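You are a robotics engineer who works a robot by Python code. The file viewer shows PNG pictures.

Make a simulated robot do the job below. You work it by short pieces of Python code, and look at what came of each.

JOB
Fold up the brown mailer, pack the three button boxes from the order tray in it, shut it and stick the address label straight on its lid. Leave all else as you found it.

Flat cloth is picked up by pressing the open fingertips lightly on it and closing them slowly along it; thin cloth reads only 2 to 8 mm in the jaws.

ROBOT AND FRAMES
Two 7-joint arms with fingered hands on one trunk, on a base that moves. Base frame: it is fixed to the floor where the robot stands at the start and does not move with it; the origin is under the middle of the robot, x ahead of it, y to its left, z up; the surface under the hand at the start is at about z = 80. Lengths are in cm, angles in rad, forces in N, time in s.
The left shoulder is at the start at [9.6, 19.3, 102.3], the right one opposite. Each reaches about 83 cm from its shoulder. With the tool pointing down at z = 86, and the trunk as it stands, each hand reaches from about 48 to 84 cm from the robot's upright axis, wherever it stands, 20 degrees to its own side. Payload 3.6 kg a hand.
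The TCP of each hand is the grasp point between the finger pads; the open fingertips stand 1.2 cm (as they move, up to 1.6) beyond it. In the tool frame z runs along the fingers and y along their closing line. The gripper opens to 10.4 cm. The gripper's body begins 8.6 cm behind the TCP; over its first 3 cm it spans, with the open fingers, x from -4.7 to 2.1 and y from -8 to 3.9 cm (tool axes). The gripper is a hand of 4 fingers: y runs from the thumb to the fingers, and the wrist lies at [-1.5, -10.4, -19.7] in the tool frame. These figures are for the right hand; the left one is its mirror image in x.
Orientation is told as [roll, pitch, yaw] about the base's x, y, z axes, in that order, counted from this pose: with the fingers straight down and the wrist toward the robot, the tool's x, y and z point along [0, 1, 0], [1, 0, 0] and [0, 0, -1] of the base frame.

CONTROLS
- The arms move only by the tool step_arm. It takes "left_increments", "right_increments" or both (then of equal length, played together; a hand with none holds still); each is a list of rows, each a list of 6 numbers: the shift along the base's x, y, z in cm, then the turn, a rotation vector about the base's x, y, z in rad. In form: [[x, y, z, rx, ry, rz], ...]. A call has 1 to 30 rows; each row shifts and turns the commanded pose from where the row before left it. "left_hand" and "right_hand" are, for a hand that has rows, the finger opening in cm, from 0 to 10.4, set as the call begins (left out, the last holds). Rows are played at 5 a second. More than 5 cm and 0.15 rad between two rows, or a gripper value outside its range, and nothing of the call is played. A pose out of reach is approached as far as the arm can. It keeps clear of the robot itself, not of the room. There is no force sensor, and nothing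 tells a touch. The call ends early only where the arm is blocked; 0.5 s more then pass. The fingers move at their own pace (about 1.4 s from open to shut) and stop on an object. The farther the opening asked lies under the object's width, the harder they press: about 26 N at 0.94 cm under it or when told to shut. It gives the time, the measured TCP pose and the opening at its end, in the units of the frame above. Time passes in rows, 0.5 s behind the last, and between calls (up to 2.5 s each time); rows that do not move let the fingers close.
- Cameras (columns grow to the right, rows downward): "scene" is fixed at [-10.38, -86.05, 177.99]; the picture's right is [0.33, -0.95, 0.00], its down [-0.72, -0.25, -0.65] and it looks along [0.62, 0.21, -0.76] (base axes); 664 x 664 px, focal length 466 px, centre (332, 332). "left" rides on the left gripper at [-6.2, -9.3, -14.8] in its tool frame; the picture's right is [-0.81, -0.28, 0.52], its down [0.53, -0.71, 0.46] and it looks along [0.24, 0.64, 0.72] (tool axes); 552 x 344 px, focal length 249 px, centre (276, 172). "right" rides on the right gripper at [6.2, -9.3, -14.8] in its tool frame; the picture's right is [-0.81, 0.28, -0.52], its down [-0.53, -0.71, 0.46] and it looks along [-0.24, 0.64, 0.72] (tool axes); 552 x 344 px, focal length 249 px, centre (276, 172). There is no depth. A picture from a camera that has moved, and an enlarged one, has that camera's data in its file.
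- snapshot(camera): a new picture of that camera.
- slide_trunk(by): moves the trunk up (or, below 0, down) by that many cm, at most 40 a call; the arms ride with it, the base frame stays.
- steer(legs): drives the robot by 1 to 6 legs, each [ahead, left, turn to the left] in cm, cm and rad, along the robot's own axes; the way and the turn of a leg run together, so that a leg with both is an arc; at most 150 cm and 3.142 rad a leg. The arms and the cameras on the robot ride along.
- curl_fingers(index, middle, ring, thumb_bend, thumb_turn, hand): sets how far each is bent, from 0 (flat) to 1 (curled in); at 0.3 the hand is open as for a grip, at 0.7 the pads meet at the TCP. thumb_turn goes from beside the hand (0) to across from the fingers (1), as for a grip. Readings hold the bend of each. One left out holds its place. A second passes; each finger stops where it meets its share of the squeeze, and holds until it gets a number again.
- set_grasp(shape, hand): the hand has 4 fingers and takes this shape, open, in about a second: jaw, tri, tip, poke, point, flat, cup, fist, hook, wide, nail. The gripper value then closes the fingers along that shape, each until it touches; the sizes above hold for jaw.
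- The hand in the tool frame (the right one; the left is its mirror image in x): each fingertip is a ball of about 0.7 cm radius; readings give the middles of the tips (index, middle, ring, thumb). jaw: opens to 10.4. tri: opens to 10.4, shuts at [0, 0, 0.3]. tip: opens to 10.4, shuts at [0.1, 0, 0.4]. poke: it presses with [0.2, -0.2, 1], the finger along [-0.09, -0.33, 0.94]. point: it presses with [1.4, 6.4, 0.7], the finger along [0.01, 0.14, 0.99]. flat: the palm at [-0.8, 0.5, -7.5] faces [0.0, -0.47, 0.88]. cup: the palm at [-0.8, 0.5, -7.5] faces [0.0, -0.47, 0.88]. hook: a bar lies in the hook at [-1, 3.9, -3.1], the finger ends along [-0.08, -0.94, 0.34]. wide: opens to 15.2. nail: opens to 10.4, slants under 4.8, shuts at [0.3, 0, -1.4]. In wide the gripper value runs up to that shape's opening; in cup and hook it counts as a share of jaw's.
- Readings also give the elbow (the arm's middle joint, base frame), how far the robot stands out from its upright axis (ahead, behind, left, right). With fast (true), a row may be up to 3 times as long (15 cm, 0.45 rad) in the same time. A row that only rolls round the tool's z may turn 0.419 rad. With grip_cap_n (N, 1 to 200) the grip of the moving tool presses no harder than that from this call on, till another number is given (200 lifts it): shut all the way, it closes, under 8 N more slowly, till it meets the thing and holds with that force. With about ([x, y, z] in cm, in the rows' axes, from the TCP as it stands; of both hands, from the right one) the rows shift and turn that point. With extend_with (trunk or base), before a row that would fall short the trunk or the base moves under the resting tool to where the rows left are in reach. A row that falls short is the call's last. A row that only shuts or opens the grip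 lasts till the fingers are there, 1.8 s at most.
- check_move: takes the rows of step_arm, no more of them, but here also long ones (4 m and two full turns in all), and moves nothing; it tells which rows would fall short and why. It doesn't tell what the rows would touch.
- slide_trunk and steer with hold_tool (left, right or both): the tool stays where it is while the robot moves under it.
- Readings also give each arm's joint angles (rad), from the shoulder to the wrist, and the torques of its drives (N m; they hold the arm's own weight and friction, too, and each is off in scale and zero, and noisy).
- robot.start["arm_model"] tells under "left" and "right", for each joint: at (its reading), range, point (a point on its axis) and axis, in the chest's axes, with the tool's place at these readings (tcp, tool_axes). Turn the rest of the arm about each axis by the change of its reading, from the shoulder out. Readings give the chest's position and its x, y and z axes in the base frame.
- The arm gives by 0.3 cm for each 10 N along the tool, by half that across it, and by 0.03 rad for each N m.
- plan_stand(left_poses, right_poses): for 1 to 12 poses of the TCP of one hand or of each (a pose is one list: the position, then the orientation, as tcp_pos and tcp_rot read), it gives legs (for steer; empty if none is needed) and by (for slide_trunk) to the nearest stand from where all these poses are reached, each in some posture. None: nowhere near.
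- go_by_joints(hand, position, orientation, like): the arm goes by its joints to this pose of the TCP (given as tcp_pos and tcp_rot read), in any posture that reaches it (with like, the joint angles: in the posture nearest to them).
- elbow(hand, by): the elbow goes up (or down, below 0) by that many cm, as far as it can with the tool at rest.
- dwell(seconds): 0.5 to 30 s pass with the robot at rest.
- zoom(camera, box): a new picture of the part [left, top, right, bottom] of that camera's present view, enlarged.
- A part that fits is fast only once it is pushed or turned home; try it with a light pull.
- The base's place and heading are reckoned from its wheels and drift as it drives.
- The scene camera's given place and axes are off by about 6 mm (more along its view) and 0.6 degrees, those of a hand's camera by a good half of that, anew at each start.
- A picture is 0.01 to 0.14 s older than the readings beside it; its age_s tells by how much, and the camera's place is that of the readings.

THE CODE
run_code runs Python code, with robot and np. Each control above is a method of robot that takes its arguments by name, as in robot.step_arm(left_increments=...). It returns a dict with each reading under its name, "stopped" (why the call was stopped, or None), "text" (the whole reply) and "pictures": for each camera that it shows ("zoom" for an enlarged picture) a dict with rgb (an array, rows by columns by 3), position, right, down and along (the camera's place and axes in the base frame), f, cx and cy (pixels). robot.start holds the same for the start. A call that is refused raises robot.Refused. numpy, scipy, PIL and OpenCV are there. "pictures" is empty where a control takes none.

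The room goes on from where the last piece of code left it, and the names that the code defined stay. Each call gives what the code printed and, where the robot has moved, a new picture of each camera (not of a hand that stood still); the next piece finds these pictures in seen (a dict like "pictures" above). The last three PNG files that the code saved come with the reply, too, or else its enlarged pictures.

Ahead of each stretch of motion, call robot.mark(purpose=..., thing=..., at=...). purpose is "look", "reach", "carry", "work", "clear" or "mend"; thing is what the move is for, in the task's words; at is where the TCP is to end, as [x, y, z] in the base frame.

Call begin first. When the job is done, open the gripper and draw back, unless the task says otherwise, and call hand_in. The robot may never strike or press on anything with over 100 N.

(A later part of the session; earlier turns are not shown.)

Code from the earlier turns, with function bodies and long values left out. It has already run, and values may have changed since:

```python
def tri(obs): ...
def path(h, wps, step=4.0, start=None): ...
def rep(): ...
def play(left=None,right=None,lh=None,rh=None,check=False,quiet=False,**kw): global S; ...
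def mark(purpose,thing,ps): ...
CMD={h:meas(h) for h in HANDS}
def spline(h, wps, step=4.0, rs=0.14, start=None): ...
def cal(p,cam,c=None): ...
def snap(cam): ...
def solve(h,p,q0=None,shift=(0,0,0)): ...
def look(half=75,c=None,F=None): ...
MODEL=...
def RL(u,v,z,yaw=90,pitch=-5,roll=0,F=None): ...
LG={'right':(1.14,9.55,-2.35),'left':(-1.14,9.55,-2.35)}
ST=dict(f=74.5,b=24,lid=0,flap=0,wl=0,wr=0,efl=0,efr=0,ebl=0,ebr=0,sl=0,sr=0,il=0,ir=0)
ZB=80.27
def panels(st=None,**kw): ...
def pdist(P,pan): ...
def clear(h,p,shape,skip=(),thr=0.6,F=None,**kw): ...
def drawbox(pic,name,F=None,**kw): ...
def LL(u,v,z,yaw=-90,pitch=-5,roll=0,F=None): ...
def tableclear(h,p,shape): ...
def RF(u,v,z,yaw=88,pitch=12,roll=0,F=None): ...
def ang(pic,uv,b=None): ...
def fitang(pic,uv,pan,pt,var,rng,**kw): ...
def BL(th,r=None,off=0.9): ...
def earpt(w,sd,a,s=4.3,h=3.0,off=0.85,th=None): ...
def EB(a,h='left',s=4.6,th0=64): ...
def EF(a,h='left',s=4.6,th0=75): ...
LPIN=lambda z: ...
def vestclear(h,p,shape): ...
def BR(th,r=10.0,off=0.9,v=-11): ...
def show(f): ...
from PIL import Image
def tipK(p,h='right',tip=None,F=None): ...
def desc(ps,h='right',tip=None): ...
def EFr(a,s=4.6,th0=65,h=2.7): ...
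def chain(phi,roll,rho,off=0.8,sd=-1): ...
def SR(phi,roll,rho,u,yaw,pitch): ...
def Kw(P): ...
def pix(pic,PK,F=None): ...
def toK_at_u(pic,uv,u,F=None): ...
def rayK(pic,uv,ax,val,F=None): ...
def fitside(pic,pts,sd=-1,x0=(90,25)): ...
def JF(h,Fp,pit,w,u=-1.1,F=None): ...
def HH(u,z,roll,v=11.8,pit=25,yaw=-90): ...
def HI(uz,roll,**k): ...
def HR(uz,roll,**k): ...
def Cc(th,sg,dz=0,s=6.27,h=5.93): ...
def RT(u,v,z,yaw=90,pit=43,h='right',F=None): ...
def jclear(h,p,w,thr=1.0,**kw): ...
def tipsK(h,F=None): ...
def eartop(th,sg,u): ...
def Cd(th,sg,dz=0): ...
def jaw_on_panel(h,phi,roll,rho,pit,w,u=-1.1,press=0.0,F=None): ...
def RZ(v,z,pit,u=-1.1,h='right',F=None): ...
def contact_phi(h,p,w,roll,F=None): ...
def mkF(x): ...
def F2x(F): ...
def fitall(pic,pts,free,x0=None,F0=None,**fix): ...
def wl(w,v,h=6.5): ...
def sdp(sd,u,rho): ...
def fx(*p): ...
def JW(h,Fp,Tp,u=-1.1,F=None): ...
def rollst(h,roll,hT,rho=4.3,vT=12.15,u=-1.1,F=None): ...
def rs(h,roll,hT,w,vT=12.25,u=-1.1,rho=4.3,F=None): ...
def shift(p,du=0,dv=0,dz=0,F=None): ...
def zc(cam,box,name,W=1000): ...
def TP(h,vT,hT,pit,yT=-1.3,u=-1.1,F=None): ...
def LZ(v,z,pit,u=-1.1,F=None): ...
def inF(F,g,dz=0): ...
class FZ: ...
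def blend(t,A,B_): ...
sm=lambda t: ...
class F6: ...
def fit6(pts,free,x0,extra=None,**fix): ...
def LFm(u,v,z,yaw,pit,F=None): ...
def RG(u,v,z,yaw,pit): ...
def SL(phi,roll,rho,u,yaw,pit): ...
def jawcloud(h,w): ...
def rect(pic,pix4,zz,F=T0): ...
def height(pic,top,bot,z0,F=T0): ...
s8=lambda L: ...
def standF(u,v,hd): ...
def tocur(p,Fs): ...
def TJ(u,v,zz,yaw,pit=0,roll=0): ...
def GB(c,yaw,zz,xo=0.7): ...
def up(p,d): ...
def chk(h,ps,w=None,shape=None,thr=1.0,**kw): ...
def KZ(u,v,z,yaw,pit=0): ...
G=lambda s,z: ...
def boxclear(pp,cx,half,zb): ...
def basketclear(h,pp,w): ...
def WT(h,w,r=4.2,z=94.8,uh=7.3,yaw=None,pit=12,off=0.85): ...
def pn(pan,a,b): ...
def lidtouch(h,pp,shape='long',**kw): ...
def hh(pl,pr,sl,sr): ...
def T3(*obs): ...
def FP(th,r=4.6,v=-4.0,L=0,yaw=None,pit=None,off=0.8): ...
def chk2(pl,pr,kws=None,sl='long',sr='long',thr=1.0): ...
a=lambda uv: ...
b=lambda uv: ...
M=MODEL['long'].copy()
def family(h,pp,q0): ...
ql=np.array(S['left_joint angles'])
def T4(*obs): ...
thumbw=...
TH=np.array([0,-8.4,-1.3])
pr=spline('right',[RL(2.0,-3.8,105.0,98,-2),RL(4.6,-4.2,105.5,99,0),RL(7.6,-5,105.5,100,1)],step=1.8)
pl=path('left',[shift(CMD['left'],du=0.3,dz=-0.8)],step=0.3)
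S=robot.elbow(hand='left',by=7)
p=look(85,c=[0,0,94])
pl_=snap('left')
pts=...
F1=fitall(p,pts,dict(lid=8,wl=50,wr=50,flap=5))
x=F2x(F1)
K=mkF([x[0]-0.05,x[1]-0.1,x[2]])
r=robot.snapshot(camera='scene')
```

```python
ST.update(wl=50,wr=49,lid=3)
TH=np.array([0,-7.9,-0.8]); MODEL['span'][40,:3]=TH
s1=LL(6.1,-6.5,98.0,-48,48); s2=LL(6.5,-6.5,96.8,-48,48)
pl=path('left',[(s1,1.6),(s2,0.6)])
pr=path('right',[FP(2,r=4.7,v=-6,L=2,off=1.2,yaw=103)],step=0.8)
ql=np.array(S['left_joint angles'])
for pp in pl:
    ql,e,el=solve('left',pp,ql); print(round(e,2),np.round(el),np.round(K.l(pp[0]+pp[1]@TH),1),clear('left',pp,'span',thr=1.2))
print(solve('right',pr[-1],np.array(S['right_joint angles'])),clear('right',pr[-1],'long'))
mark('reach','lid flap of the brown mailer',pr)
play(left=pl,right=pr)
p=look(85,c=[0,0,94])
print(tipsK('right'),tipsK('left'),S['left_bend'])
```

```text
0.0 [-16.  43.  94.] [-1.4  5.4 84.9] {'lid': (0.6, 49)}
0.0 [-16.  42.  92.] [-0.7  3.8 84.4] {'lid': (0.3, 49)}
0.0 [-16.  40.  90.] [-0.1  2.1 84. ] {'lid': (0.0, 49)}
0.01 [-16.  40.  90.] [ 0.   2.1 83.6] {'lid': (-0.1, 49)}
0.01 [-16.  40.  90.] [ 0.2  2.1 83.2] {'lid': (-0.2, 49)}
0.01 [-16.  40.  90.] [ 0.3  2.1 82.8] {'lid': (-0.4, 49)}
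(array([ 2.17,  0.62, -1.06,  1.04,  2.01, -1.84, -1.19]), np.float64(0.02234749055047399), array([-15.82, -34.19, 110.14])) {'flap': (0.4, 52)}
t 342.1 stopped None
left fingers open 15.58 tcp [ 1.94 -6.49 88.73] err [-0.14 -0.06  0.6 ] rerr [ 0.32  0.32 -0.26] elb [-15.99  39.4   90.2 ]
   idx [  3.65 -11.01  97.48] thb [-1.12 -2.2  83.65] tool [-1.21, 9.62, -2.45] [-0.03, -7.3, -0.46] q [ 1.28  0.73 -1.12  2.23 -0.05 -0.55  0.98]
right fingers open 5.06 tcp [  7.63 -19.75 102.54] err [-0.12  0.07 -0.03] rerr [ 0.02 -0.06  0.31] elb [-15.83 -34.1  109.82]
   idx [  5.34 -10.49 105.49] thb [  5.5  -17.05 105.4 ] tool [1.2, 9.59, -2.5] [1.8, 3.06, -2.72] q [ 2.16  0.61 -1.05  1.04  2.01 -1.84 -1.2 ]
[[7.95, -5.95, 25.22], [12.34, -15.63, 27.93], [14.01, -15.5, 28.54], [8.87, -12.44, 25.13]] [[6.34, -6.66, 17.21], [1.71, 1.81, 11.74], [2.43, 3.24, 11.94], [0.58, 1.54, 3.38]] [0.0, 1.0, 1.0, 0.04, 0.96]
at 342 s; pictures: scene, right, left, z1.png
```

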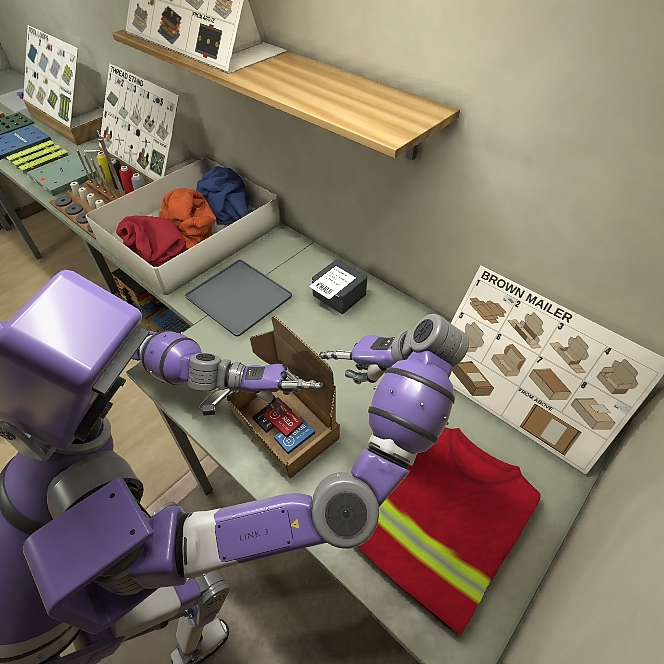

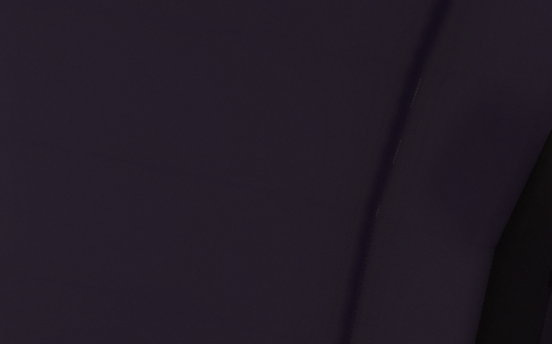

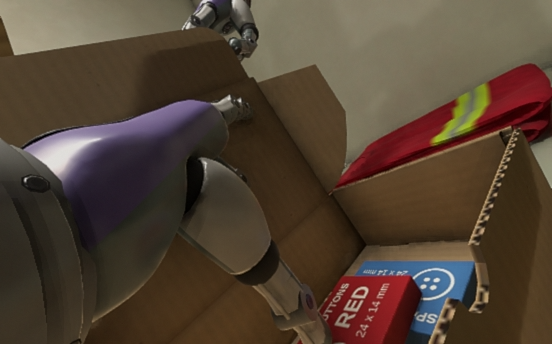

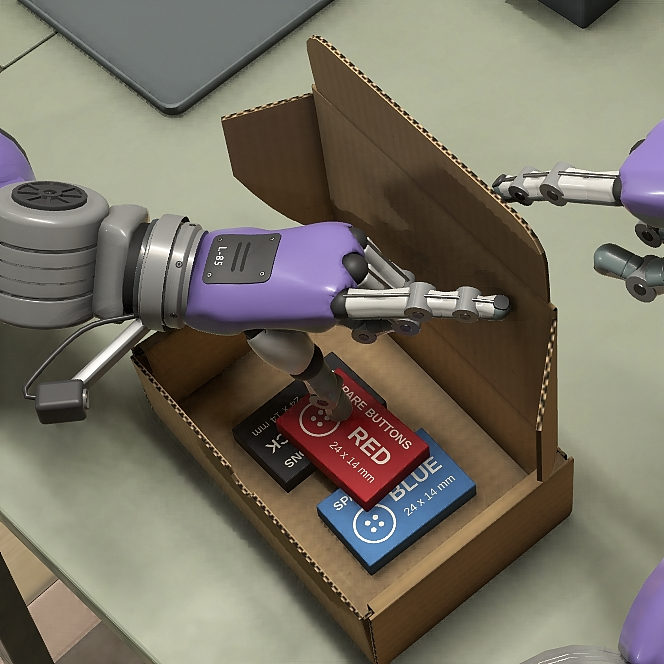

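```python
ths=[3,14,26,40,54]
pr=[FP(t,r=4.6-0.4*t/100,L=2+3*min(t,25)/25,v=-5.8) for t in ths]
mark('work','lid flap of the brown mailer',pr)
play(right=pr)
p=look(85,c=[0,0,94])
print(tipsK('right'),tipsK('left'),S['left_bend'])
```

```text
t 343.6 stopped None
left fingers open 15.03 tcp [ 1.54 -6.59 88.66] err [-0.54 -0.16  0.53] rerr [ 0.22 -0.96 -1.1 ] elb [-16.12  39.9   89.85]
   idx [  3.01 -10.98  97.47] thb [-0.42 -2.37 83.71] tool [-1.12, 9.56, -2.53] [0.68, -6.75, -0.13] q [ 1.26  0.73 -1.11  2.23 -0.07 -0.52  0.97]
right fingers open 5.02 tcp [  1.66 -19.21 102.46] err [0.07 0.33 0.24] rerr [ 0.54 -0.07 -1.14] elb [-20.53 -38.78 109.35]
   idx [  0.77  -9.42 103.97] thb [ -0.01 -15.86 104.9 ] tool [1.27, 9.58, -2.37] [1.8, 3.06, -2.72] q [ 2.14  0.83 -1.07  1.52  1.99 -1.71 -0.84]
[[3.29, -5.41, 23.7], [6.16, -15.17, 27.93], [7.82, -15.21, 28.57], [3.26, -11.9, 24.63]] [[5.69, -6.71, 17.2], [1.31, 1.69, 11.62], [2.04, 3.11, 11.83], [1.29, 1.45, 3.44]] [0.01, 1.0, 1.0, 0.18, 0.99]
at 344 s; pictures: scene, right, left, z1.png
```

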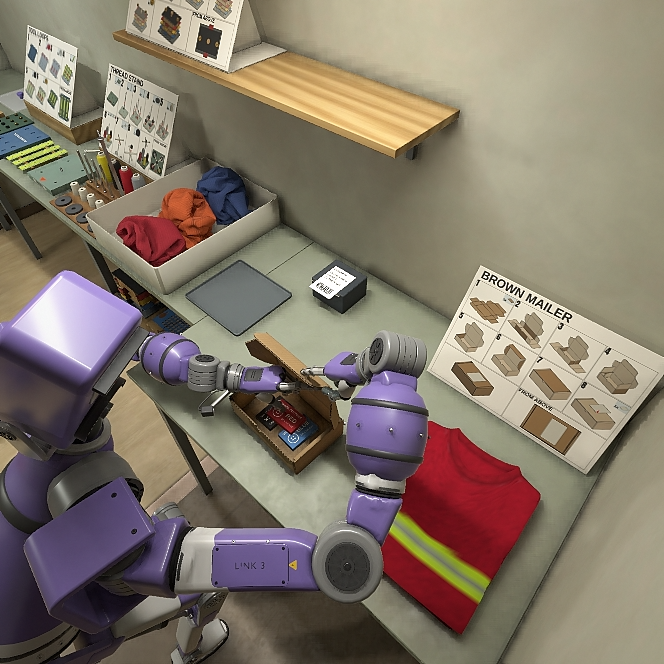

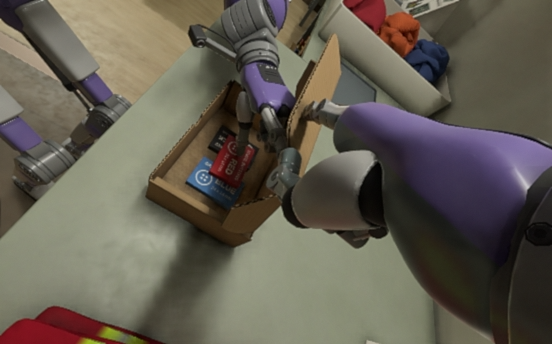

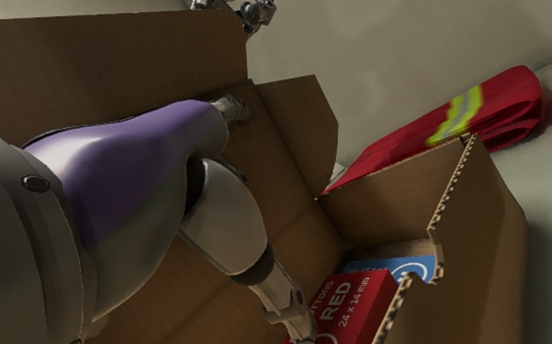

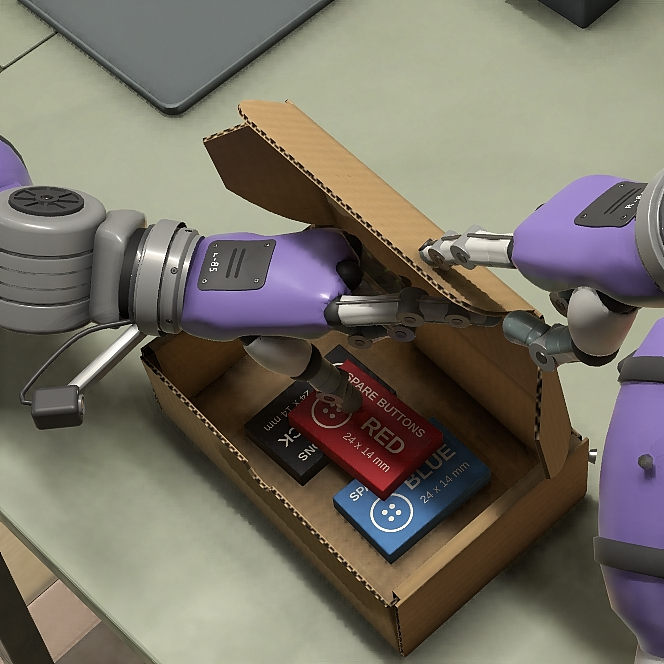

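```python
pl_=snap('left'); pr_=snap('right')
pts=[(fx(-7.27,-11.3,ZB),(404,655)),(fx(7.27,-11.3,ZB),(586,500)),(fx(7.27,-11.3,ZB+6.55),(588,440)),(fx(-7.27,11.3,ZB+6.55),(141,348)),(fx(-7.27,-11.3,ZB+6.55),(399,603)),
     (pn('lid',10.2,13.85),(288,101)),(pn('wl',5.6,11.3),(204,140)),(pn('wr',5.6,11.3),(537,441)),(pn('flap',8,5.9),(246,119)),
     (pn('lid',-10.2,13.85),(250,80),pl_),(pn('wr',5.6,11.3),(314,75),pl_),(fx(-7.15,-11.03,ZB+6.5),(474,135),pl_)]
F1=fitall(p,pts,dict(lid=12,wl=50,wr=50,flap=40))
print(tipsK('left',F1),tipsK('right',F1))
print(S['left_joint torques'],S['right_joint torques'])
```

```text
T0 [-0.84 -3.87 -3.81] {'lid': np.float64(11.7), 'wl': np.float64(49.6), 'wr': np.float64(50.5), 'flap': np.float64(36.1)} res [-1.9, 3.9, -0.6, -3.9, -1.3, 0.1, 2.5, 2.6, -4.8, 4.4, 1.6, 1.9, 1.6, 0.1, -0.1, 1.2, -1.6, -0.9, -1.0, 0.1, -1.3, -0.1, -8.3, 1.6]
[[4.31, -6.84, 17.2], [0.35, 1.76, 11.62], [1.15, 3.15, 11.83], [0.32, 1.52, 3.44]] [[1.98, -5.43, 23.7], [4.36, -15.31, 27.93], [6.01, -15.44, 28.57], [1.62, -11.91, 24.63]]
[11.23, 7.28, 5.09, -2.6, 0.13, -2.92, 0.23] [14.6, -1.31, 4.03, 1.43, 1.21, -1.03, -0.16]
at 344 s; pictures: none, as the robot has not moved
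```

```python
Kp=K; x=F2x(F1); K=mkF([x[0]-0.05,x[1]-0.1,x[2]]); ST.update(lid=11.7,flap=36)
print(tipK(CMD['right'],'right',LG['right']))
pr=[FP(t,r=r_,L=11.7,v=-5.8,off=0.35,yaw=y_,pit=p_) for t,r_,y_,p_ in ((46,4.3,92,-7),(57,4.15,91,-9),(68,4.0,90,-11),(78,3.9,89,-12))]
for pp,t in zip(pr,(46,57,68,78)): print(np.round(tipK(pp,'right',LG['right']),2),clear('right',pp,'long',flap=t),clear('left',CMD['left'],'span',flap=t))
mark('work','lid flap of the brown mailer',pr)
play(right=pr)
p=look(85,c=[0,0,94])
print(tipsK('right'),tipsK('left'),S['left_bend'],S['right_joint torques'])
```

```text
[  1.92  -5.71 103.62]
[  1.49  -5.8  103.08] {'flap': (-0.4, 52)} {'lid': (-0.6, 49)}
[  1.18  -5.8  102.33] {'flap': (-0.4, 52)} {'lid': (-0.6, 49)}
[  1.02  -5.8  101.56] {'flap': (-0.4, 52)} {'lid': (-0.6, 49)}
[  0.98  -5.8  100.87] {'flap': (-0.4, 52)} {'lid': (-0.6, 49)}
t 345.0 stopped None
left fingers open 15.2 tcp [ 1.78 -6.55 88.68] err [-0.3  -0.12  0.55] rerr [ 0.57 -0.54 -0.64] elb [-16.04  39.64  89.83]
   idx [  3.42 -11.08  97.49] thb [-0.24 -2.32 83.77] tool [-1.12, 9.67, -2.47] [0.68, -6.75, -0.13] q [ 1.27  0.73 -1.12  2.23 -0.06 -0.53  0.97]
right fingers open 5.98 tcp [ -0.02 -19.7  100.68] err [-0.03  0.01  0.12] rerr [ 0.6   0.   -0.51] elb [-21.33 -39.28 109.41]
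   idx [ -0.61  -8.6  102.37] thb [ -1.48 -16.01 102.74] tool [1.62, 10.45, -3.83] [1.8, 3.06, -2.72] q [ 2.14  0.86 -1.1   1.65  1.92 -1.71 -0.72]
[[0.59, -4.6, 22.1], [2.78, -15.22, 26.14], [4.43, -15.37, 26.79], [0.21, -12.06, 22.47]] [[4.77, -6.81, 17.22], [0.62, 1.89, 11.68], [1.42, 3.28, 11.9], [0.53, 1.69, 3.5]] [0.0, 1.0, 1.0, 0.17, 0.99] [14.02, -1.9, 3.91, 0.93, 0.54, -0.22, -0.08]
at 345 s; pictures: scene, right, z1.png
```

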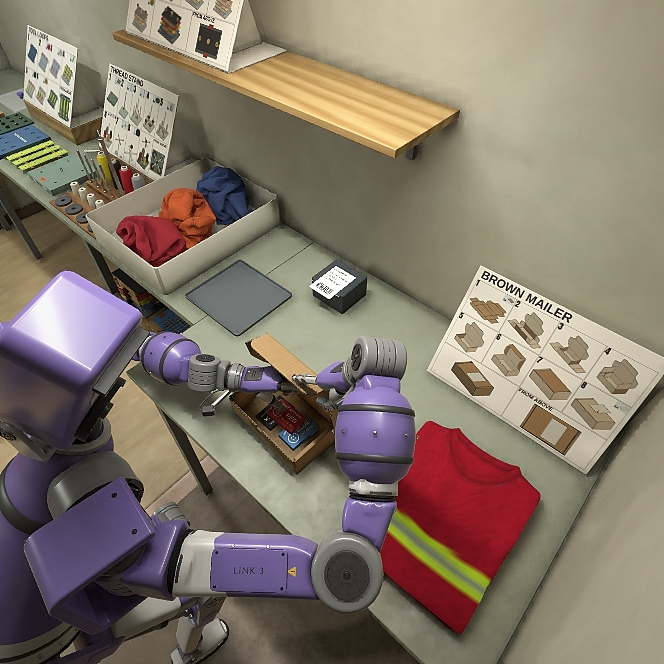

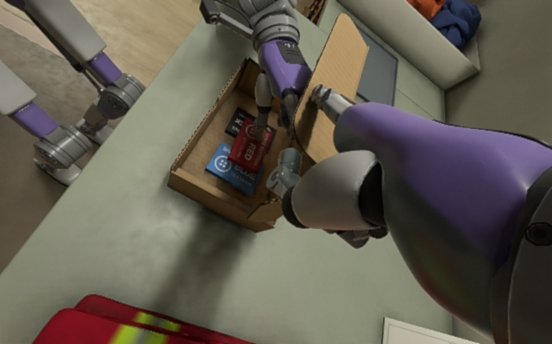

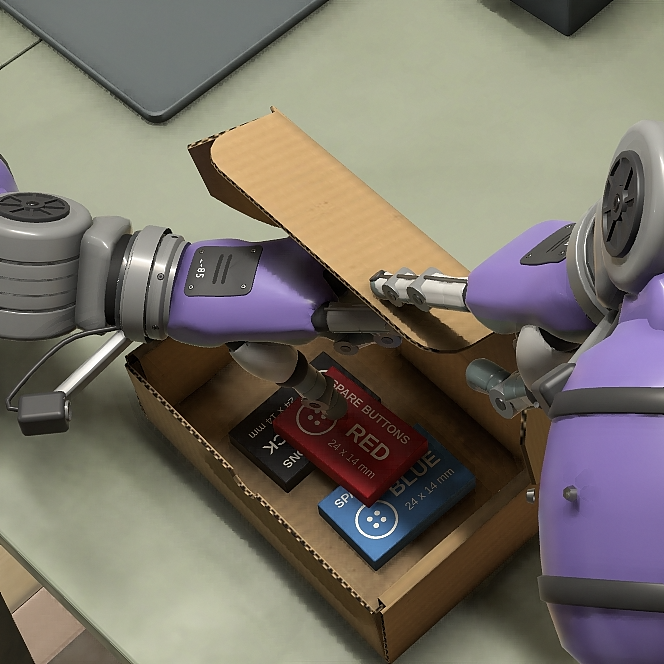

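```python
pts=[(fx(7.27,-11.3,ZB),(0,0))][:0]+[(fx(-7.27,11.3,ZB+6.55),(126,360)),(fx(-7.27,-11.3,ZB+6.55),(384,612)),
     (pn('lid',10.2,13.85),(274,107)),(pn('wl',5.6,11.3),(189,147)),(pn('flap',8,5.9),(217,166)),(pn('flap',-8,5.9),(416,345))]
F1=fitall(p,pts,dict(lid=9,wl=50,flap=62))
pr=[RL(1.5,-5.9,100.2,89,-13),RL(1.8,-6.0,99.5,89,-14),RL(2.0,-6.0,98.9,89,-15),RL(2.1,-6.0,98.4,89,-16)]
for pp,t in zip(pr,(75,83,90,97)): print(clear('right',pp,'long',flap=t,lid=8),clear('left',CMD['left'],'span',flap=t,lid=8))
```

```text
T0 [-0.73 -3.78 -2.92] {'lid': np.float64(10.9), 'wl': np.float64(50.7), 'flap': np.float64(65.3)} res [1.1, -0.5, -1.4, 0.2, 0.1, 0.3, 0.2, 0.0, -1.5, 1.2, 1.6, -1.0]
{'flap': (-0.7, 49)} {'lid': (0.1, 49)}
{'flap': (-0.8, 49)} {'lid': (0.1, 49)}
{'wr': (0.6, 18), 'flap': (-0.9, 49)} {'lid': (0.1, 49)}
{'wr': (0.2, 18), 'flap': (-0.9, 49)} {'lid': (0.1, 49)}
at 345 s; pictures: none, as the robot has not moved
```

```python
pr=[RL(1.4,-5.8,100.1,89,-15),RL(1.6,-5.8,99.3,89,-18),RL(1.8,-5.8,98.6,89,-21),RL(1.9,-5.8,98.0,89,-23)]
for pp,t in zip(pr,(75,83,90,97)): print(clear('right',pp,'long',flap=t,lid=9),solve('right',pp,np.array(S['right_joint angles']))[:2])
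mark('work','lid flap of the brown mailer',pr)
play(right=pr)
p=look(85,c=[0,0,94])
print(tipsK('right'),tipsK('left'),S['left_bend'],S['right_joint torques'])
```

```text
{'flap': (-0.6, 49)} (array([ 2.16,  0.83, -1.13,  1.64,  1.88, -1.73, -0.72]), np.float64(0.04948171291040113))
{'flap': (-0.8, 49)} (array([ 2.17,  0.81, -1.15,  1.64,  1.85, -1.75, -0.71]), np.float64(0.0003937866704897084))
{'flap': (-0.8, 49)} (array([ 2.18,  0.78, -1.17,  1.64,  1.81, -1.78, -0.69]), np.float64(0.0014676710690598406))
{'wr': (0.4, 18), 'flap': (-0.7, 49)} (array([ 2.19,  0.77, -1.19,  1.64,  1.79, -1.79, -0.68]), np.float64(0.002872835148334185))
t 346.3 stopped None
left fingers open 15.2 tcp [ 1.95 -6.64 88.57] err [-0.12 -0.22  0.44] rerr [ 0.32  0.61 -0.17] elb [-16.15  39.63  89.63]
   idx [  3.8  -11.13  97.36] thb [-0.31 -2.56 83.75] tool [-1.12, 9.67, -2.47] [0.53, -6.69, -0.15] q [ 1.28  0.73 -1.11  2.22 -0.05 -0.54  0.98]
right fingers open 4.77 tcp [  0.7  -19.5   99.95] err [-0.24  0.15  0.38] rerr [1.64 0.14 0.43] elb [-19.16 -37.43 110.14]
   idx [-0.12 -9.95 98.51] thb [ -0.79 -15.53 101.38] tool [1.54, 9.33, -2.1] [1.8, 3.06, -2.72] q [ 2.18  0.78 -1.17  1.64  1.81 -1.79 -0.69]
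[[1.17, -5.92, 18.24], [3.51, -13.97, 25.24], [5.16, -13.98, 25.89], [0.86, -11.53, 21.11]] [[5.16, -6.83, 17.09], [0.83, 1.8, 11.59], [1.62, 3.2, 11.78], [0.48, 1.44, 3.48]] [0.0, 1.0, 1.0, 0.18, 0.99] [12.46, -1.78, 3.13, -0.54, -1.06, 1.14, 0.38]
at 346 s; pictures: scene, right, z1.png
```

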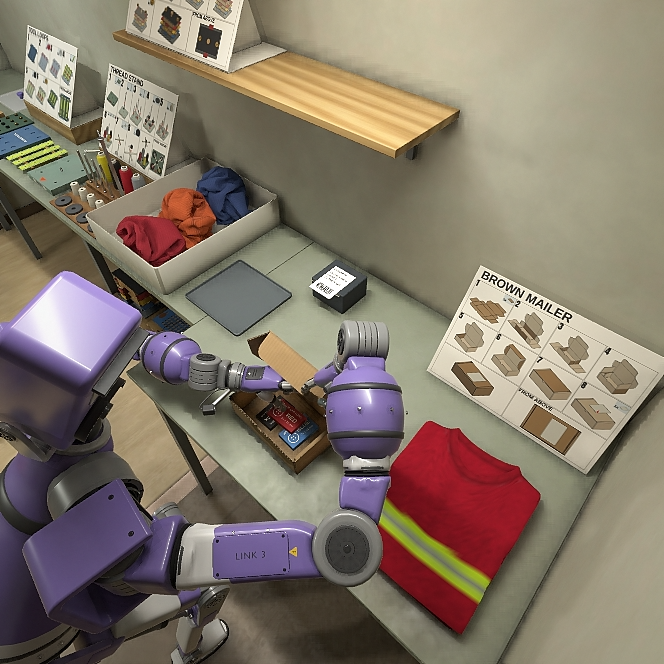

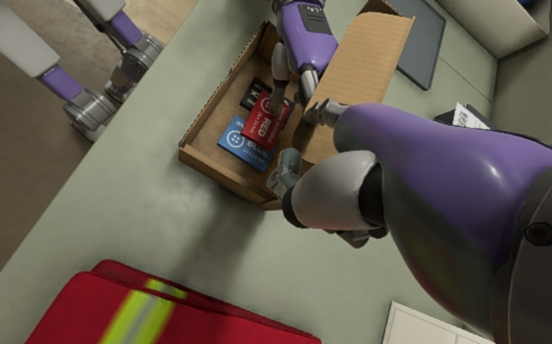

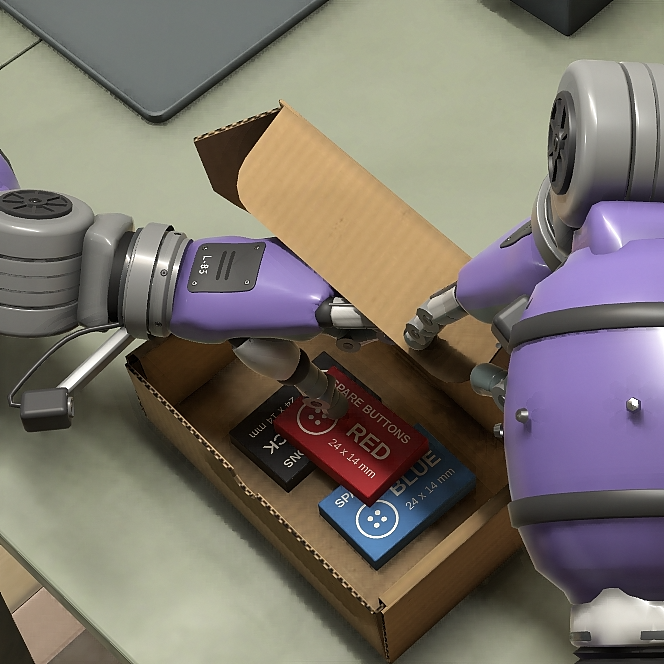

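```python
pts=[(fx(-7.27,11.3,ZB+6.55),(126,360)),(fx(-7.27,-11.3,ZB+6.55),(384,612)),
     (pn('lid',10.2,13.85),(281,101)),(pn('wl',5.6,11.3),(195,139)),(pn('flap',8,5.9),(248,212)),(pn('flap',-8,5.9),(437,381))]
F1=fitall(p,pts,dict(lid=9,wl=50,flap=100))
```

```text
T0 [-0.72 -3.81 -3.08] {'lid': np.float64(9.2), 'wl': np.float64(48.5), 'flap': np.float64(117.3)} res [1.7, -0.8, -1.5, 0.5, -0.5, 1.8, -0.9, -0.0, -2.3, -2.7, 3.4, 0.9]
at 346 s; pictures: none, as the robot has not moved
```

```python
x=F2x(F1); K=mkF([x[0]-0.05,x[1]-0.1,x[2]]); ST.update(lid=8,flap=58,wl=50,wr=50)
def LW(a,b,L,vv):
    Lp=np.radians(L-1.5); return (7.32-b*np.sin(Lp)-a*np.cos(Lp), vv, ZB+6.5+b*np.cos(Lp)-a*np.sin(Lp))
def wingcontact(h,pp,L):
    sd='wr' if h=='right' else 'wl'
    M=MODEL['long'][44:53]; pts=np.array([M[0,:3]+(np.array([1.14,9.55,-2.35])-M[0,:3])*t for t in np.linspace(0,1,60)])
    if h=='left': pts[:,0]*=-1
    P=K.l(pp[0]+pts@pp[1].T)
    for w in np.arange(125,30,-0.5):
        pan=panels(lid=L,**{sd:w})[sd]; d=pdist(P,pan)-0.75-0.15
        if d.min()<0:
            i=d.argmin(); g=np.array([(pdist(P[i:i+1]+0.01*e,pan)-pdist(P[i:i+1]-0.01*e,pan))[0]/0.02 for e in np.eye(3)])
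            o,ex,ey,_=pan; c=P[i]-g*0.9
            return float(w),round(float((59-i)/59*8.1),1),np.round(-g,2).tolist(),round(float((c-o)@ex),1),round(float((c-o)@ey),1)
for yaw,pit,a_,b_ in ((15,-15,3.2,8.2),(12,-20,3.3,7.8),(20,-10,3.2,8.5)):
    print('yaw',yaw,'pit',pit)
    for vv in (14.2,13.5,12.7,12,11.4,11.0,10.7):
        pp=RL(*LW(a_,b_,8,-vv),yaw,pit); pq=LL(*LW(a_,b_,8,vv),-yaw,pit)
        qr,er,eR=solve('right',pp); ql,el,eL=solve('left',pq)
        print('  ',vv,wingcontact('right',pp,8),round(er,1),np.round(qr[3],2),round(el,1),np.round(ql[3],2))
    print(np.round(qr,2),np.round(eR),np.round(ql,2),np.round(eL))
```

```text
yaw 15 pit -15
   14.2 (52.0, 1.6, [-0.25, 0.97, -0.03], 5.6, 9.5) 0.0 2.27 0.0 2.4
   13.5 (59.0, 2.2, [-0.32, 0.95, -0.04], 5.6, 9.9) 0.0 2.27 0.0 2.39
   12.7 (67.0, 2.9, [-0.25, 0.97, -0.03], 5.6, 10.4) 0.0 2.28 0.0 2.38
   12 (74.5, 0.0, [-0.27, 0.96, -0.03], 3.6, 8.2) 0.0 2.29 0.0 2.38
   11.4 (84.5, 0.0, [-0.1, 1.0, -0.01], 3.3, 8.2) 0.0 2.29 0.0 2.37
   11.0 (91.5, 0.0, [0.03, 1.0, 0.0], 3.2, 8.2) 0.0 2.29 0.0 2.37
   10.7 (97.0, 0.0, [0.12, 0.99, 0.01], 3.1, 8.2) 0.0 2.29 0.0 2.37
[ 2.05  1.1  -1.13  2.29  1.47 -1.6   0.83] [-27. -43. 108.] [ 2.09  0.83 -1.17  2.37  1.41 -1.76  1.28] [-10.  41. 108.]
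yaw 12 pit -20
   14.2 (53.0, 1.8, [-0.23, 0.97, -0.03], 5.6, 9.3) 0.0 2.21 0.0 2.32
   13.5 (60.0, 2.5, [-0.25, 0.97, -0.03], 5.6, 9.8) 0.0 2.22 0.0 2.32
   12.7 (68.0, 3.2, [-0.22, 0.98, -0.02], 5.6, 10.4) 0.0 2.22 0.0 2.31
   12 (75.0, 3.6, [-0.21, 0.98, -0.02], 5.6, 10.7) 0.0 2.23 0.0 2.3
   11.4 (84.5, 0.0, [-0.1, 1.0, -0.01], 3.4, 7.8) 0.0 2.23 0.0 2.3
   11.0 (91.5, 0.0, [0.03, 1.0, 0.0], 3.3, 7.8) 0.0 2.23 0.0 2.29
   10.7 (97.0, 0.0, [0.12, 0.99, 0.01], 3.2, 7.8) 0.0 2.23 0.0 2.29
[ 2.09  1.03 -1.16  2.23  1.53 -1.69  0.89] [-26. -42. 108.] [ 2.12  0.78 -1.19  2.29  1.49 -1.79  1.33] [ -9.  40. 109.]
yaw 20 pit -10
   14.2 (51.0, 1.2, [-0.4, 0.91, -0.05], 5.6, 9.4) 0.0 2.3 0.0 2.46
   13.5 (58.0, 1.9, [-0.35, 0.94, -0.04], 5.6, 9.9) 0.0 2.31 0.0 2.46
   12.7 (65.5, 2.5, [-0.34, 0.94, -0.04], 5.6, 10.3) 0.0 2.32 0.0 2.45
   12 (74.5, 0.0, [-0.27, 0.96, -0.03], 3.6, 8.5) 0.0 2.32 0.0 2.45
   11.4 (84.5, 0.0, [-0.1, 1.0, -0.01], 3.3, 8.5) 0.0 2.33 0.0 2.44
   11.0 (91.5, 0.0, [0.03, 1.0, 0.0], 3.2, 8.5) 0.0 2.33 0.0 2.44
   10.7 (97.0, 0.0, [0.12, 0.99, 0.01], 3.1, 8.5) 0.0 2.33 0.0 2.43
[ 1.99  1.18 -1.1   2.33  1.44 -1.48  0.71] [-30. -44. 107.] [ 2.04  0.91 -1.14  2.43  1.33 -1.68  1.18] [-11.  43. 107.]
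at 346 s; pictures: none, as the robot has not moved
```

```python
WA,WB,WY,WP=3.3,8.0,13,-18
sR=RL(*LW(WA,WB,8,-15.3),WY,WP); sL=LL(*LW(WA,WB,8,15.3),-WY,WP)
r1=[RL(1.7,-5.8,99.4,89,-22),RL(1.3,-5.9,100.9,88,-21),RL(1.1,-6.2,102.5,87,-20),RL(1.1,-7.2,104.2,84,-20)]
pr=r1+spline('right',[RL(1.4,-12,104.3,62,-19),RL(2.2,-16.2,100.5,35,-18),sR],step=3.5,start=r1[-1])
l0=CMD['left']
pl=[l0]*2+[up(l0,0.5)]+spline('left',[LL(3.2,-3.5,98.8,-53,42),LL(-1.3,3,99.8,-64,22),LL(-2.0,10,100,-62,0),LL(0.0,16.2,98.3,-40,-14),sL],step=4.0,start=up(l0,0.5))
chk2(pl,pr,[dict(flap=f) for f in (105,88,70,58)],sl='span')
print([np.round(K.l(pp[0]+pp[1]@TH),0).tolist() for pp in pl])
```

```text
0 [ 5. -7. 97.] 0.0 89 {'lid': (0.3, 49)} | [ 2. -6. 99.] 0.0 110 {'flap': (-0.4, 52)} 2.2
1 [ 5. -7. 97.] 0.0 89 {'lid': (0.3, 49)} | [  1.  -6. 101.] 0.0 111 {'flap': (-0.1, 52)} 3.7
2 [ 5. -7. 97.] 0.0 89 {'lid': (0.2, 49)} | [  1.  -6. 102.] 0.0 111 {'flap': (0.0, 52)} 4.7
3 [ 4. -4. 99.] 0.0 93 {} | [  1.  -7. 104.] 0.0 112 {'flap': (0.5, 52)} 5.1
4 [ 2. -2. 99.] 0.0 99 {'efl': (1.0, 40), 'il': (0.5, 40)} | [  1.  -9. 104.] 0.0 112 {'flap': (0.6, 52)} 7.0
5 [  1.   0. 100.] 0.0 104 {} | [  1. -11. 104.] 0.0 112 {} 10.4
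6 [ -1.   3. 100.] 0.0 107 {} | [  1. -12. 104.] 0.0 111 {} 13.8
7 [ -2.   5. 100.] 0.0 108 {} | [  1. -13. 104.] 0.0 111 {} 17.1
8 [ -2.   8. 100.] 0.0 109 {} | [  2. -15. 102.] 0.0 111 {} 20.9
9 [ -2.  10. 100.] 0.0 110 {} | [  2. -16. 101.] 0.0 110 {} 24.3
10 [ -1.  12. 100.] 0.0 111 {} | [  3. -17.  99.] 0.0 110 {} 27.1
11 [-1. 14. 99.] 0.0 111 {} | [  3. -16.  97.] 0.0 109 {} 28.9
12 [-0. 16. 99.] 0.0 112 {} | [  3. -15.  94.] 0.0 109 {'wr': (0.8, 49)} 29.8
13 [ 0. 17. 98.] 0.0 112 {} | [  3. -15.  94.] 0.0 109 {'wr': (0.8, 49)} 29.7
14 [ 1. 17. 97.] 0.0 112 {} | [  3. -15.  94.] 0.0 109 {'wr': (0.8, 49)} 27.5
15 [ 2. 16. 96.] 0.0 113 {} | [  3. -15.  94.] 0.0 109 {'wr': (0.8, 49)} 24.6
16 [ 3. 15. 94.] 0.0 113 {'wl': (0.8, 46)} | [  3. -15.  94.] 0.0 109 {'wr': (0.8, 49)} 21.2
[ 2.42  1.02 -1.52  2.36  1.56 -1.54  1.2 ] [ 2.14  1.2  -1.23  2.23  1.55 -1.58  0.71]
[[-1.0, 2.0, 83.0], [-1.0, 2.0, 83.0], [-1.0, 2.0, 83.0], [-3.0, 6.0, 85.0], [-4.0, 9.0, 87.0], [-6.0, 13.0, 89.0], [-7.0, 17.0, 91.0], [-8.0, 20.0, 94.0], [-9.0, 23.0, 96.0], [-9.0, 26.0, 98.0], [-10.0, 27.0, 99.0], [-11.0, 28.0, 100.0], [-12.0, 28.0, 101.0], [-13.0, 28.0, 101.0], [-13.0, 26.0, 100.0], [-13.0, 24.0, 100.0], [-13.0, 20.0, 98.0]]
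at 346 s; pictures: none, as the robot has not moved
```

```python
pl=[l0]*2+[up(l0,0.6)]+spline('left',[LL(3.2,-5.0,99.2,-50,38),LL(-1.0,1.5,100.3,-61,20),LL(-2.0,9.5,100.2,-60,0),LL(0.0,16.2,98.3,-40,-14),sL],step=4.0,start=up(l0,0.6))
chk2(pl,pr,[dict(flap=f) for f in (105,88,70,58)],sl='span',thr=1.3)
r=play(left=pl,right=pr,check=True)
```

```text
0 [ 5. -7. 97.] 0.0 89 {'lid': (0.3, 49)} | [ 2. -6. 99.] 0.0 110 {'flap': (-0.4, 52)} 2.2
1 [ 5. -7. 97.] 0.0 89 {'lid': (0.3, 49)} | [  1.  -6. 101.] 0.0 111 {'flap': (-0.1, 52)} 3.7
2 [ 5. -7. 97.] 0.0 89 {'lid': (0.2, 49)} | [  1.  -6. 102.] 0.0 111 {'flap': (0.0, 52)} 4.6
3 [ 3. -6. 99.] 0.0 93 {} | [  1.  -7. 104.] 0.0 112 {'flap': (0.5, 52)} 4.2
4 [  2.  -3. 100.] 0.0 98 {'flap': (1.2, 49)} | [  1.  -9. 104.] 0.0 112 {'flap': (0.6, 52)} 5.5
5 [  1.  -1. 100.] 0.0 103 {'flap': (1.2, 11)} | [  1. -11. 104.] 0.0 112 {'flap': (1.3, 52)} 9.0
6 [ -1.   2. 100.] 0.0 106 {} | [  1. -12. 104.] 0.0 111 {} 12.8
7 [ -2.   5. 101.] 0.0 108 {} | [  1. -13. 104.] 0.0 111 {} 17.1
8 [ -2.   8. 101.] 0.0 109 {} | [  2. -15. 102.] 0.0 111 {} 21.6
9 [ -2.  11. 100.] 0.0 110 {} | [  2. -16. 101.] 0.0 110 {} 25.3
10 [-1. 14. 99.] 0.0 110 {} | [  3. -17.  99.] 0.0 110 {} 28.6
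11 [-0. 16. 99.] 0.0 110 {} | [  3. -16.  97.] 0.0 109 {} 30.3
12 [ 0. 17. 98.] 0.0 111 {} | [  3. -15.  94.] 0.0 109 {'wr': (0.8, 49)} 29.8
13 [ 1. 17. 97.] 0.0 111 {} | [  3. -15.  94.] 0.0 109 {'wr': (0.8, 49)} 27.7
14 [ 2. 17. 96.] 0.0 111 {} | [  3. -15.  94.] 0.0 109 {'wr': (0.8, 49)} 24.8
15 [ 3. 15. 94.] 0.0 111 {'wl': (0.8, 46)} | [  3. -15.  94.] 0.0 109 {'wr': (0.8, 49)} 21.2
[ 2.29  1.01 -1.38  2.36  1.54 -1.62  1.2 ] [ 2.14  1.2  -1.23  2.23  1.55 -1.58  0.71]
16 rows: every row is in reach
left fingertips at the last pose, as now bent (base frame): [[49.0, -45.3, 94.7], [43.1, -37.6, 100.7], [44.2, -36.5, 101.3], [37.2, -33.4, 97.3]]
right fingertips at the last pose, as now bent (base frame): [[35.7, -72.9, 94.9], [26.0, -72.0, 100.7], [25.6, -73.6, 101.3], [29.3, -70.0, 96.6]]
at 347 s; pictures: scene, right
```

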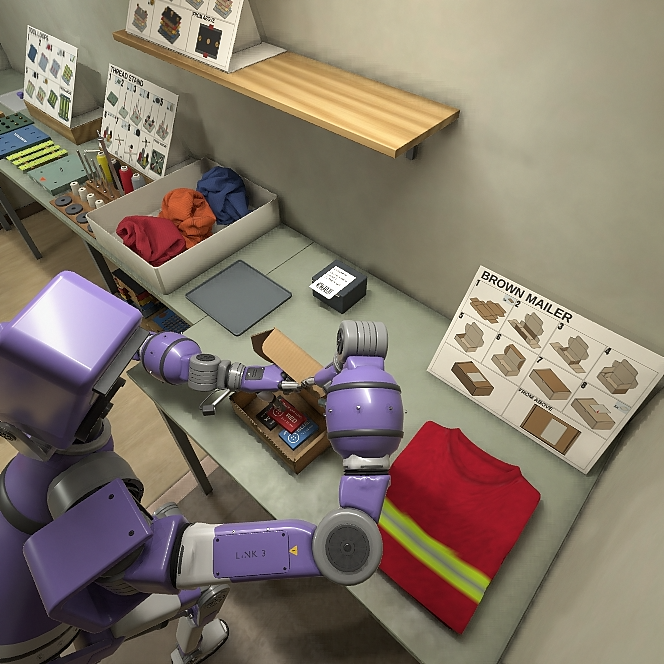

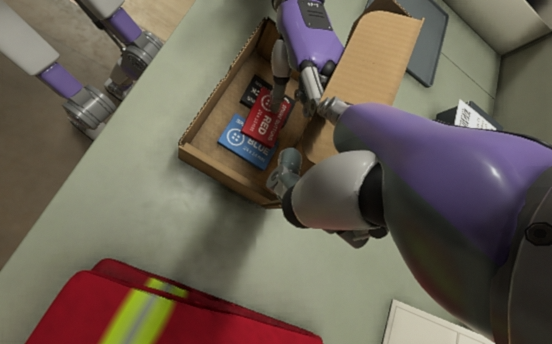

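```python
S=r if 'right_fingertips' in r and 'left_tcp_pos' in r else S
p=look(60,c=[2,-2,96])
zr,sc=zc('right',[250,0,450,170],'rz.png'); zr=cal(zr,'right')
pl_=snap('left'); Image.fromarray(pl_['rgb']).resize((1104,688),Image.LANCZOS).save('lz.png')
print(tipsK('right'),tipsK('left'),S['time_s'])
```

```text
[[0.98, -6.0, 18.24], [3.22, -14.08, 25.24], [4.87, -14.11, 25.89], [0.61, -11.61, 21.11]] [[4.96, -6.96, 17.09], [0.74, 1.72, 11.59], [1.55, 3.11, 11.78], [0.39, 1.37, 3.48]] 346.3
at 347 s; pictures: z1.png, rz.png, lz.png
```

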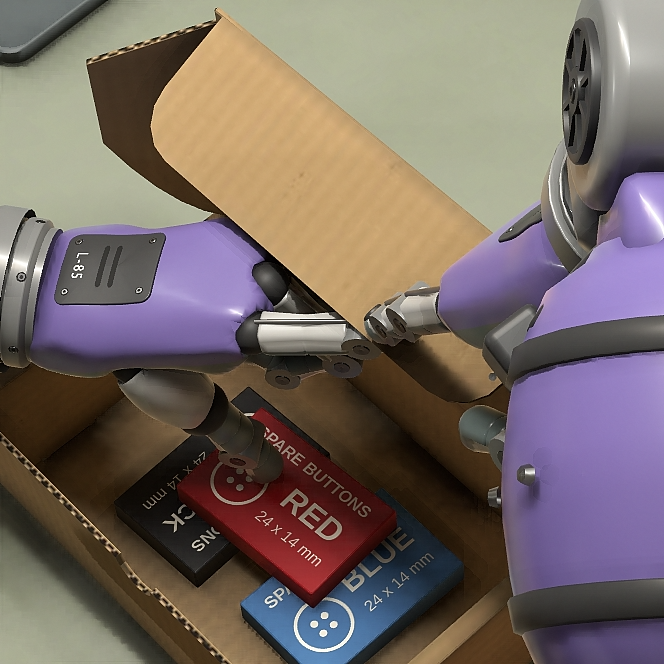

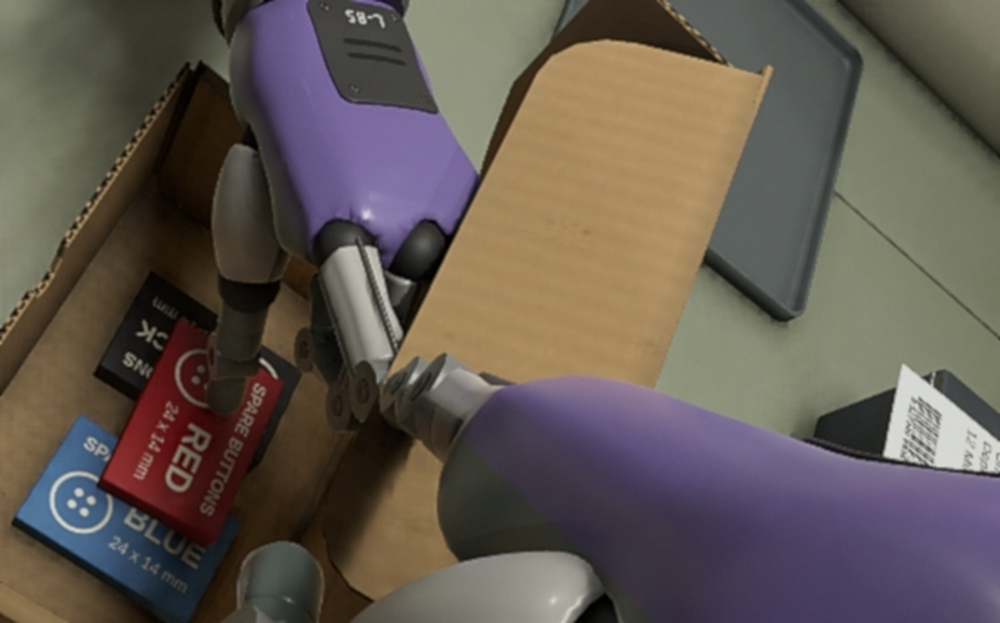

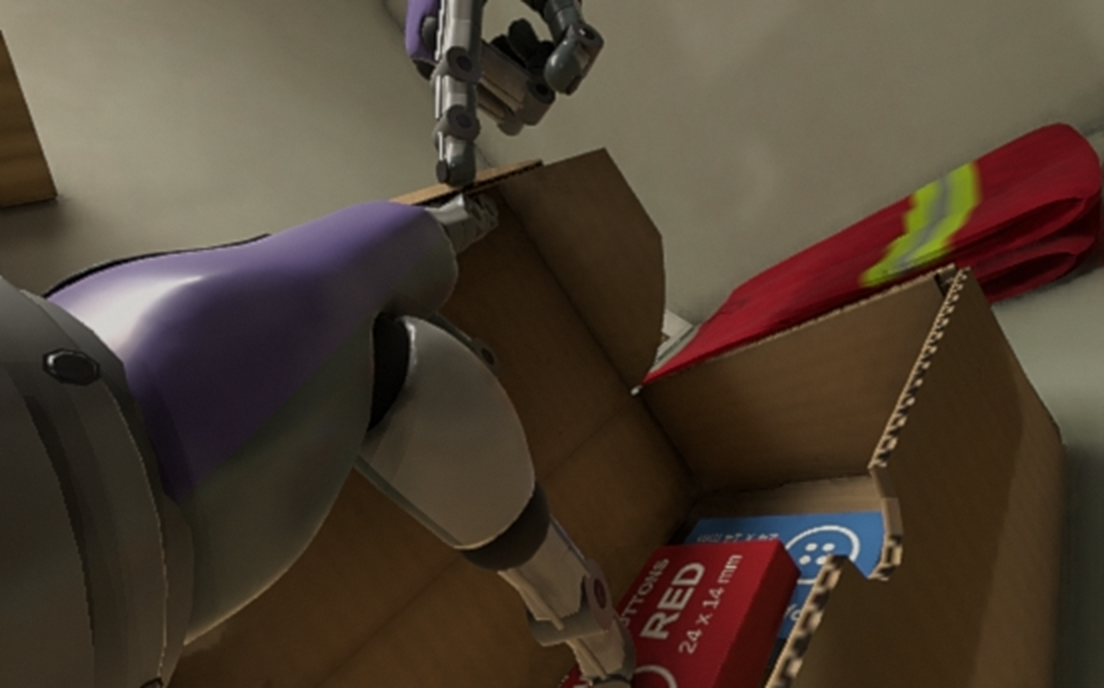

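```python
mark('reach','lid wings of the brown mailer',pr)
play(left=pl,right=pr)
p=look(85,c=[0,0,92])
print(tipsK('right'),tipsK('left'))
```

```text
t 350.5 stopped None
left fingers open 15.53 tcp [-5.94 14.8  95.11] err [-0.01 -0.22  0.05] rerr [-0.02 -0.06  0.17] elb [-13.4   44.99 110.93]
   idx [ 3.29 10.92 94.58] thb [-12.2   17.17  97.83] tool [-1.2, 9.62, -2.56] [0.57, -7.19, -0.53] q [ 2.25  1.   -1.33  2.37  1.52 -1.64  1.21]
right fingers open 5.07 tcp [ -7.79 -21.98  95.07] err [0.14 0.19 0.01] rerr [-0.12 -0.26  0.12] elb [-30.6  -44.47 109.69]
   idx [  1.8  -19.13  94.52] thb [ -4.42 -19.55  96.72] tool [1.14, 9.63, -2.51] [1.8, 3.06, -2.72] q [ 2.2   1.21 -1.31  2.24  1.55 -1.55  0.72]
[[3.39, -15.06, 14.25], [-4.8, -18.99, 20.44], [-4.45, -20.6, 21.11], [-2.8, -15.82, 16.45]] [[3.27, 15.02, 14.31], [-4.94, 19.13, 20.49], [-4.67, 20.59, 21.11], [-12.54, 20.44, 17.56]]
at 350 s; pictures: scene, right, left, z1.png
```

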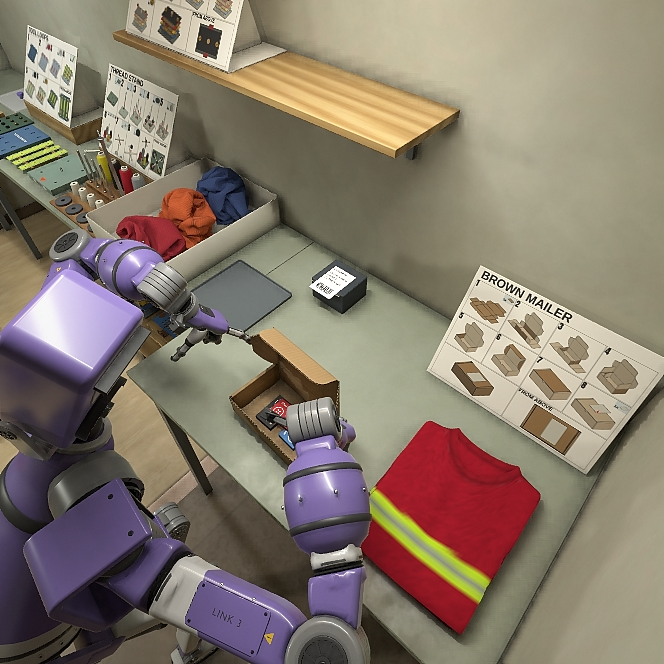

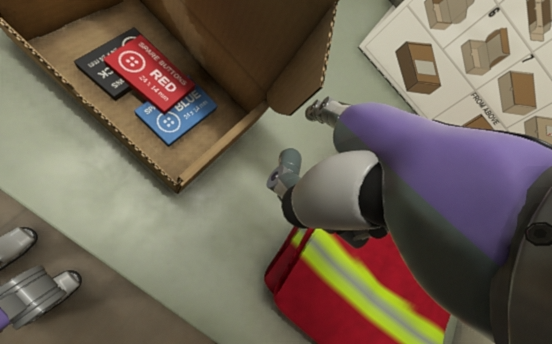

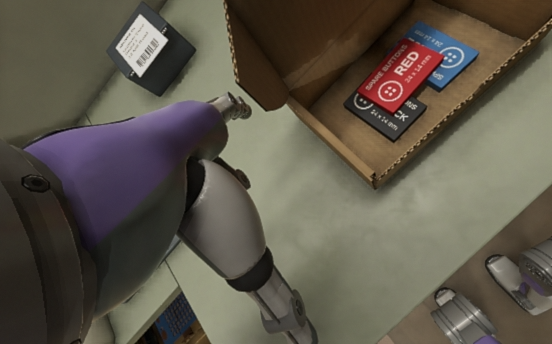

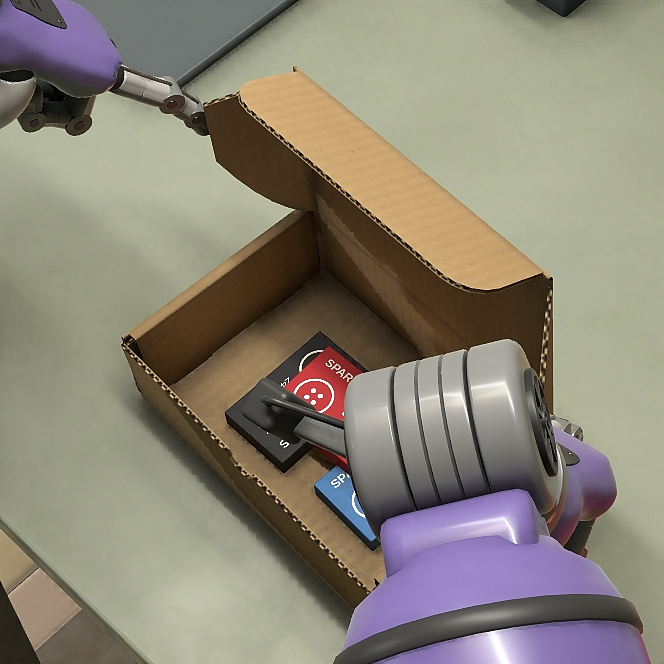

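```python
pl_=snap('left'); pr_=snap('right')
pts=[(fx(-7.27,11.3,ZB+6.55),(122,338)),(fx(-7.27,11.3,ZB),(141,394)),
     (pn('lid',10.2,13.85),(296,68)),(pn('lid',-10.2,13.85),(551,277)),(pn('wl',5.6,11.3),(204,104)),(pn('flap',8,5.9),(246,107)),(pn('flap',-8,5.9),(451,282)),
     (fx(-7.27,11.3,ZB+6.55),(374,189),pl_),(pn('wl',5.6,6.2),(237,84),pl_),(fx(-7.27,-11.3,ZB+6.55),(178,193),pr_),(pn('wr',5.6,6.2),(321,85),pr_)]
F1=fitall(p,pts,dict(lid=5,wl=50,wr=50,flap=60))
x=F2x(F1); K=mkF([x[0]-0.05,x[1]-0.08,x[2]])
print(tipsK('right')[0],tipsK('left')[0])
```

```text
T0 [-1.01 -3.82 -3.97] {'lid': np.float64(1.7), 'wl': np.float64(43.5), 'wr': np.float64(-27.6), 'flap': np.float64(61.5)} res [-0.6, 1.8, -1.3, 3.6, 4.6, -0.7, 1.4, 3.3, 4.9, -10.3, 0.6, -1.5, -3.9, 0.1, -4.9, -5.9, 18.4, 28.4, -1.7, -7.5, 15.9, 2.8]
[3.91, -15.0, 14.25] [3.32, 15.08, 14.31]
at 350 s; pictures: none, as the robot has not moved
```

```python
pts=[(fx(-7.27,11.3,ZB+6.55),(122,338)),(fx(-7.27,11.3,ZB),(141,394)),
     (pn('lid',10.2,13.85),(296,68)),(pn('lid',-10.2,13.85),(551,277)),(pn('wl',5.6,11.3),(204,104)),(pn('flap',8,5.9),(246,107)),(pn('flap',-8,5.9),(451,282)),
     (fx(-7.27,11.3,ZB+6.55),(374,189),pl_),(fx(-7.27,-11.3,ZB+6.55),(178,193),pr_)]
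F1=fitall(p,pts,dict(lid=5,wl=50,flap=60))
x=F2x(F1); K=mkF([x[0]-0.05,x[1]-0.08,x[2]])
drawbox(pl_,'a.png',lid=2,wl=50,wr=50,flap=61); drawbox(pr_,'b.png',lid=2,wl=50,wr=50,flap=61)
im=np.vstack([np.array(Image.open('a.png'))[:220,100:],np.array(Image.open('b.png'))[:220,:452]]); Image.fromarray(im).resize((1130,1100),Image.LANCZOS).save('rz.png')
print(tipsK('right')[0],tipsK('left')[0])
```

```text
T0 [-1.01 -3.81 -3.47] {'lid': np.float64(1.8), 'wl': np.float64(50.8), 'flap': np.float64(61.3)} res [-1.4, 3.3, -2.0, 5.2, 2.3, -0.3, 1.4, 1.8, 1.6, 0.0, -1.0, -0.9, -3.5, -0.8, -3.7, -5.5, -0.5, -7.8]
[3.78, -15.04, 14.25] [3.45, 15.04, 14.31]
at 350 s; pictures: a.png, b.png, rz.png
```

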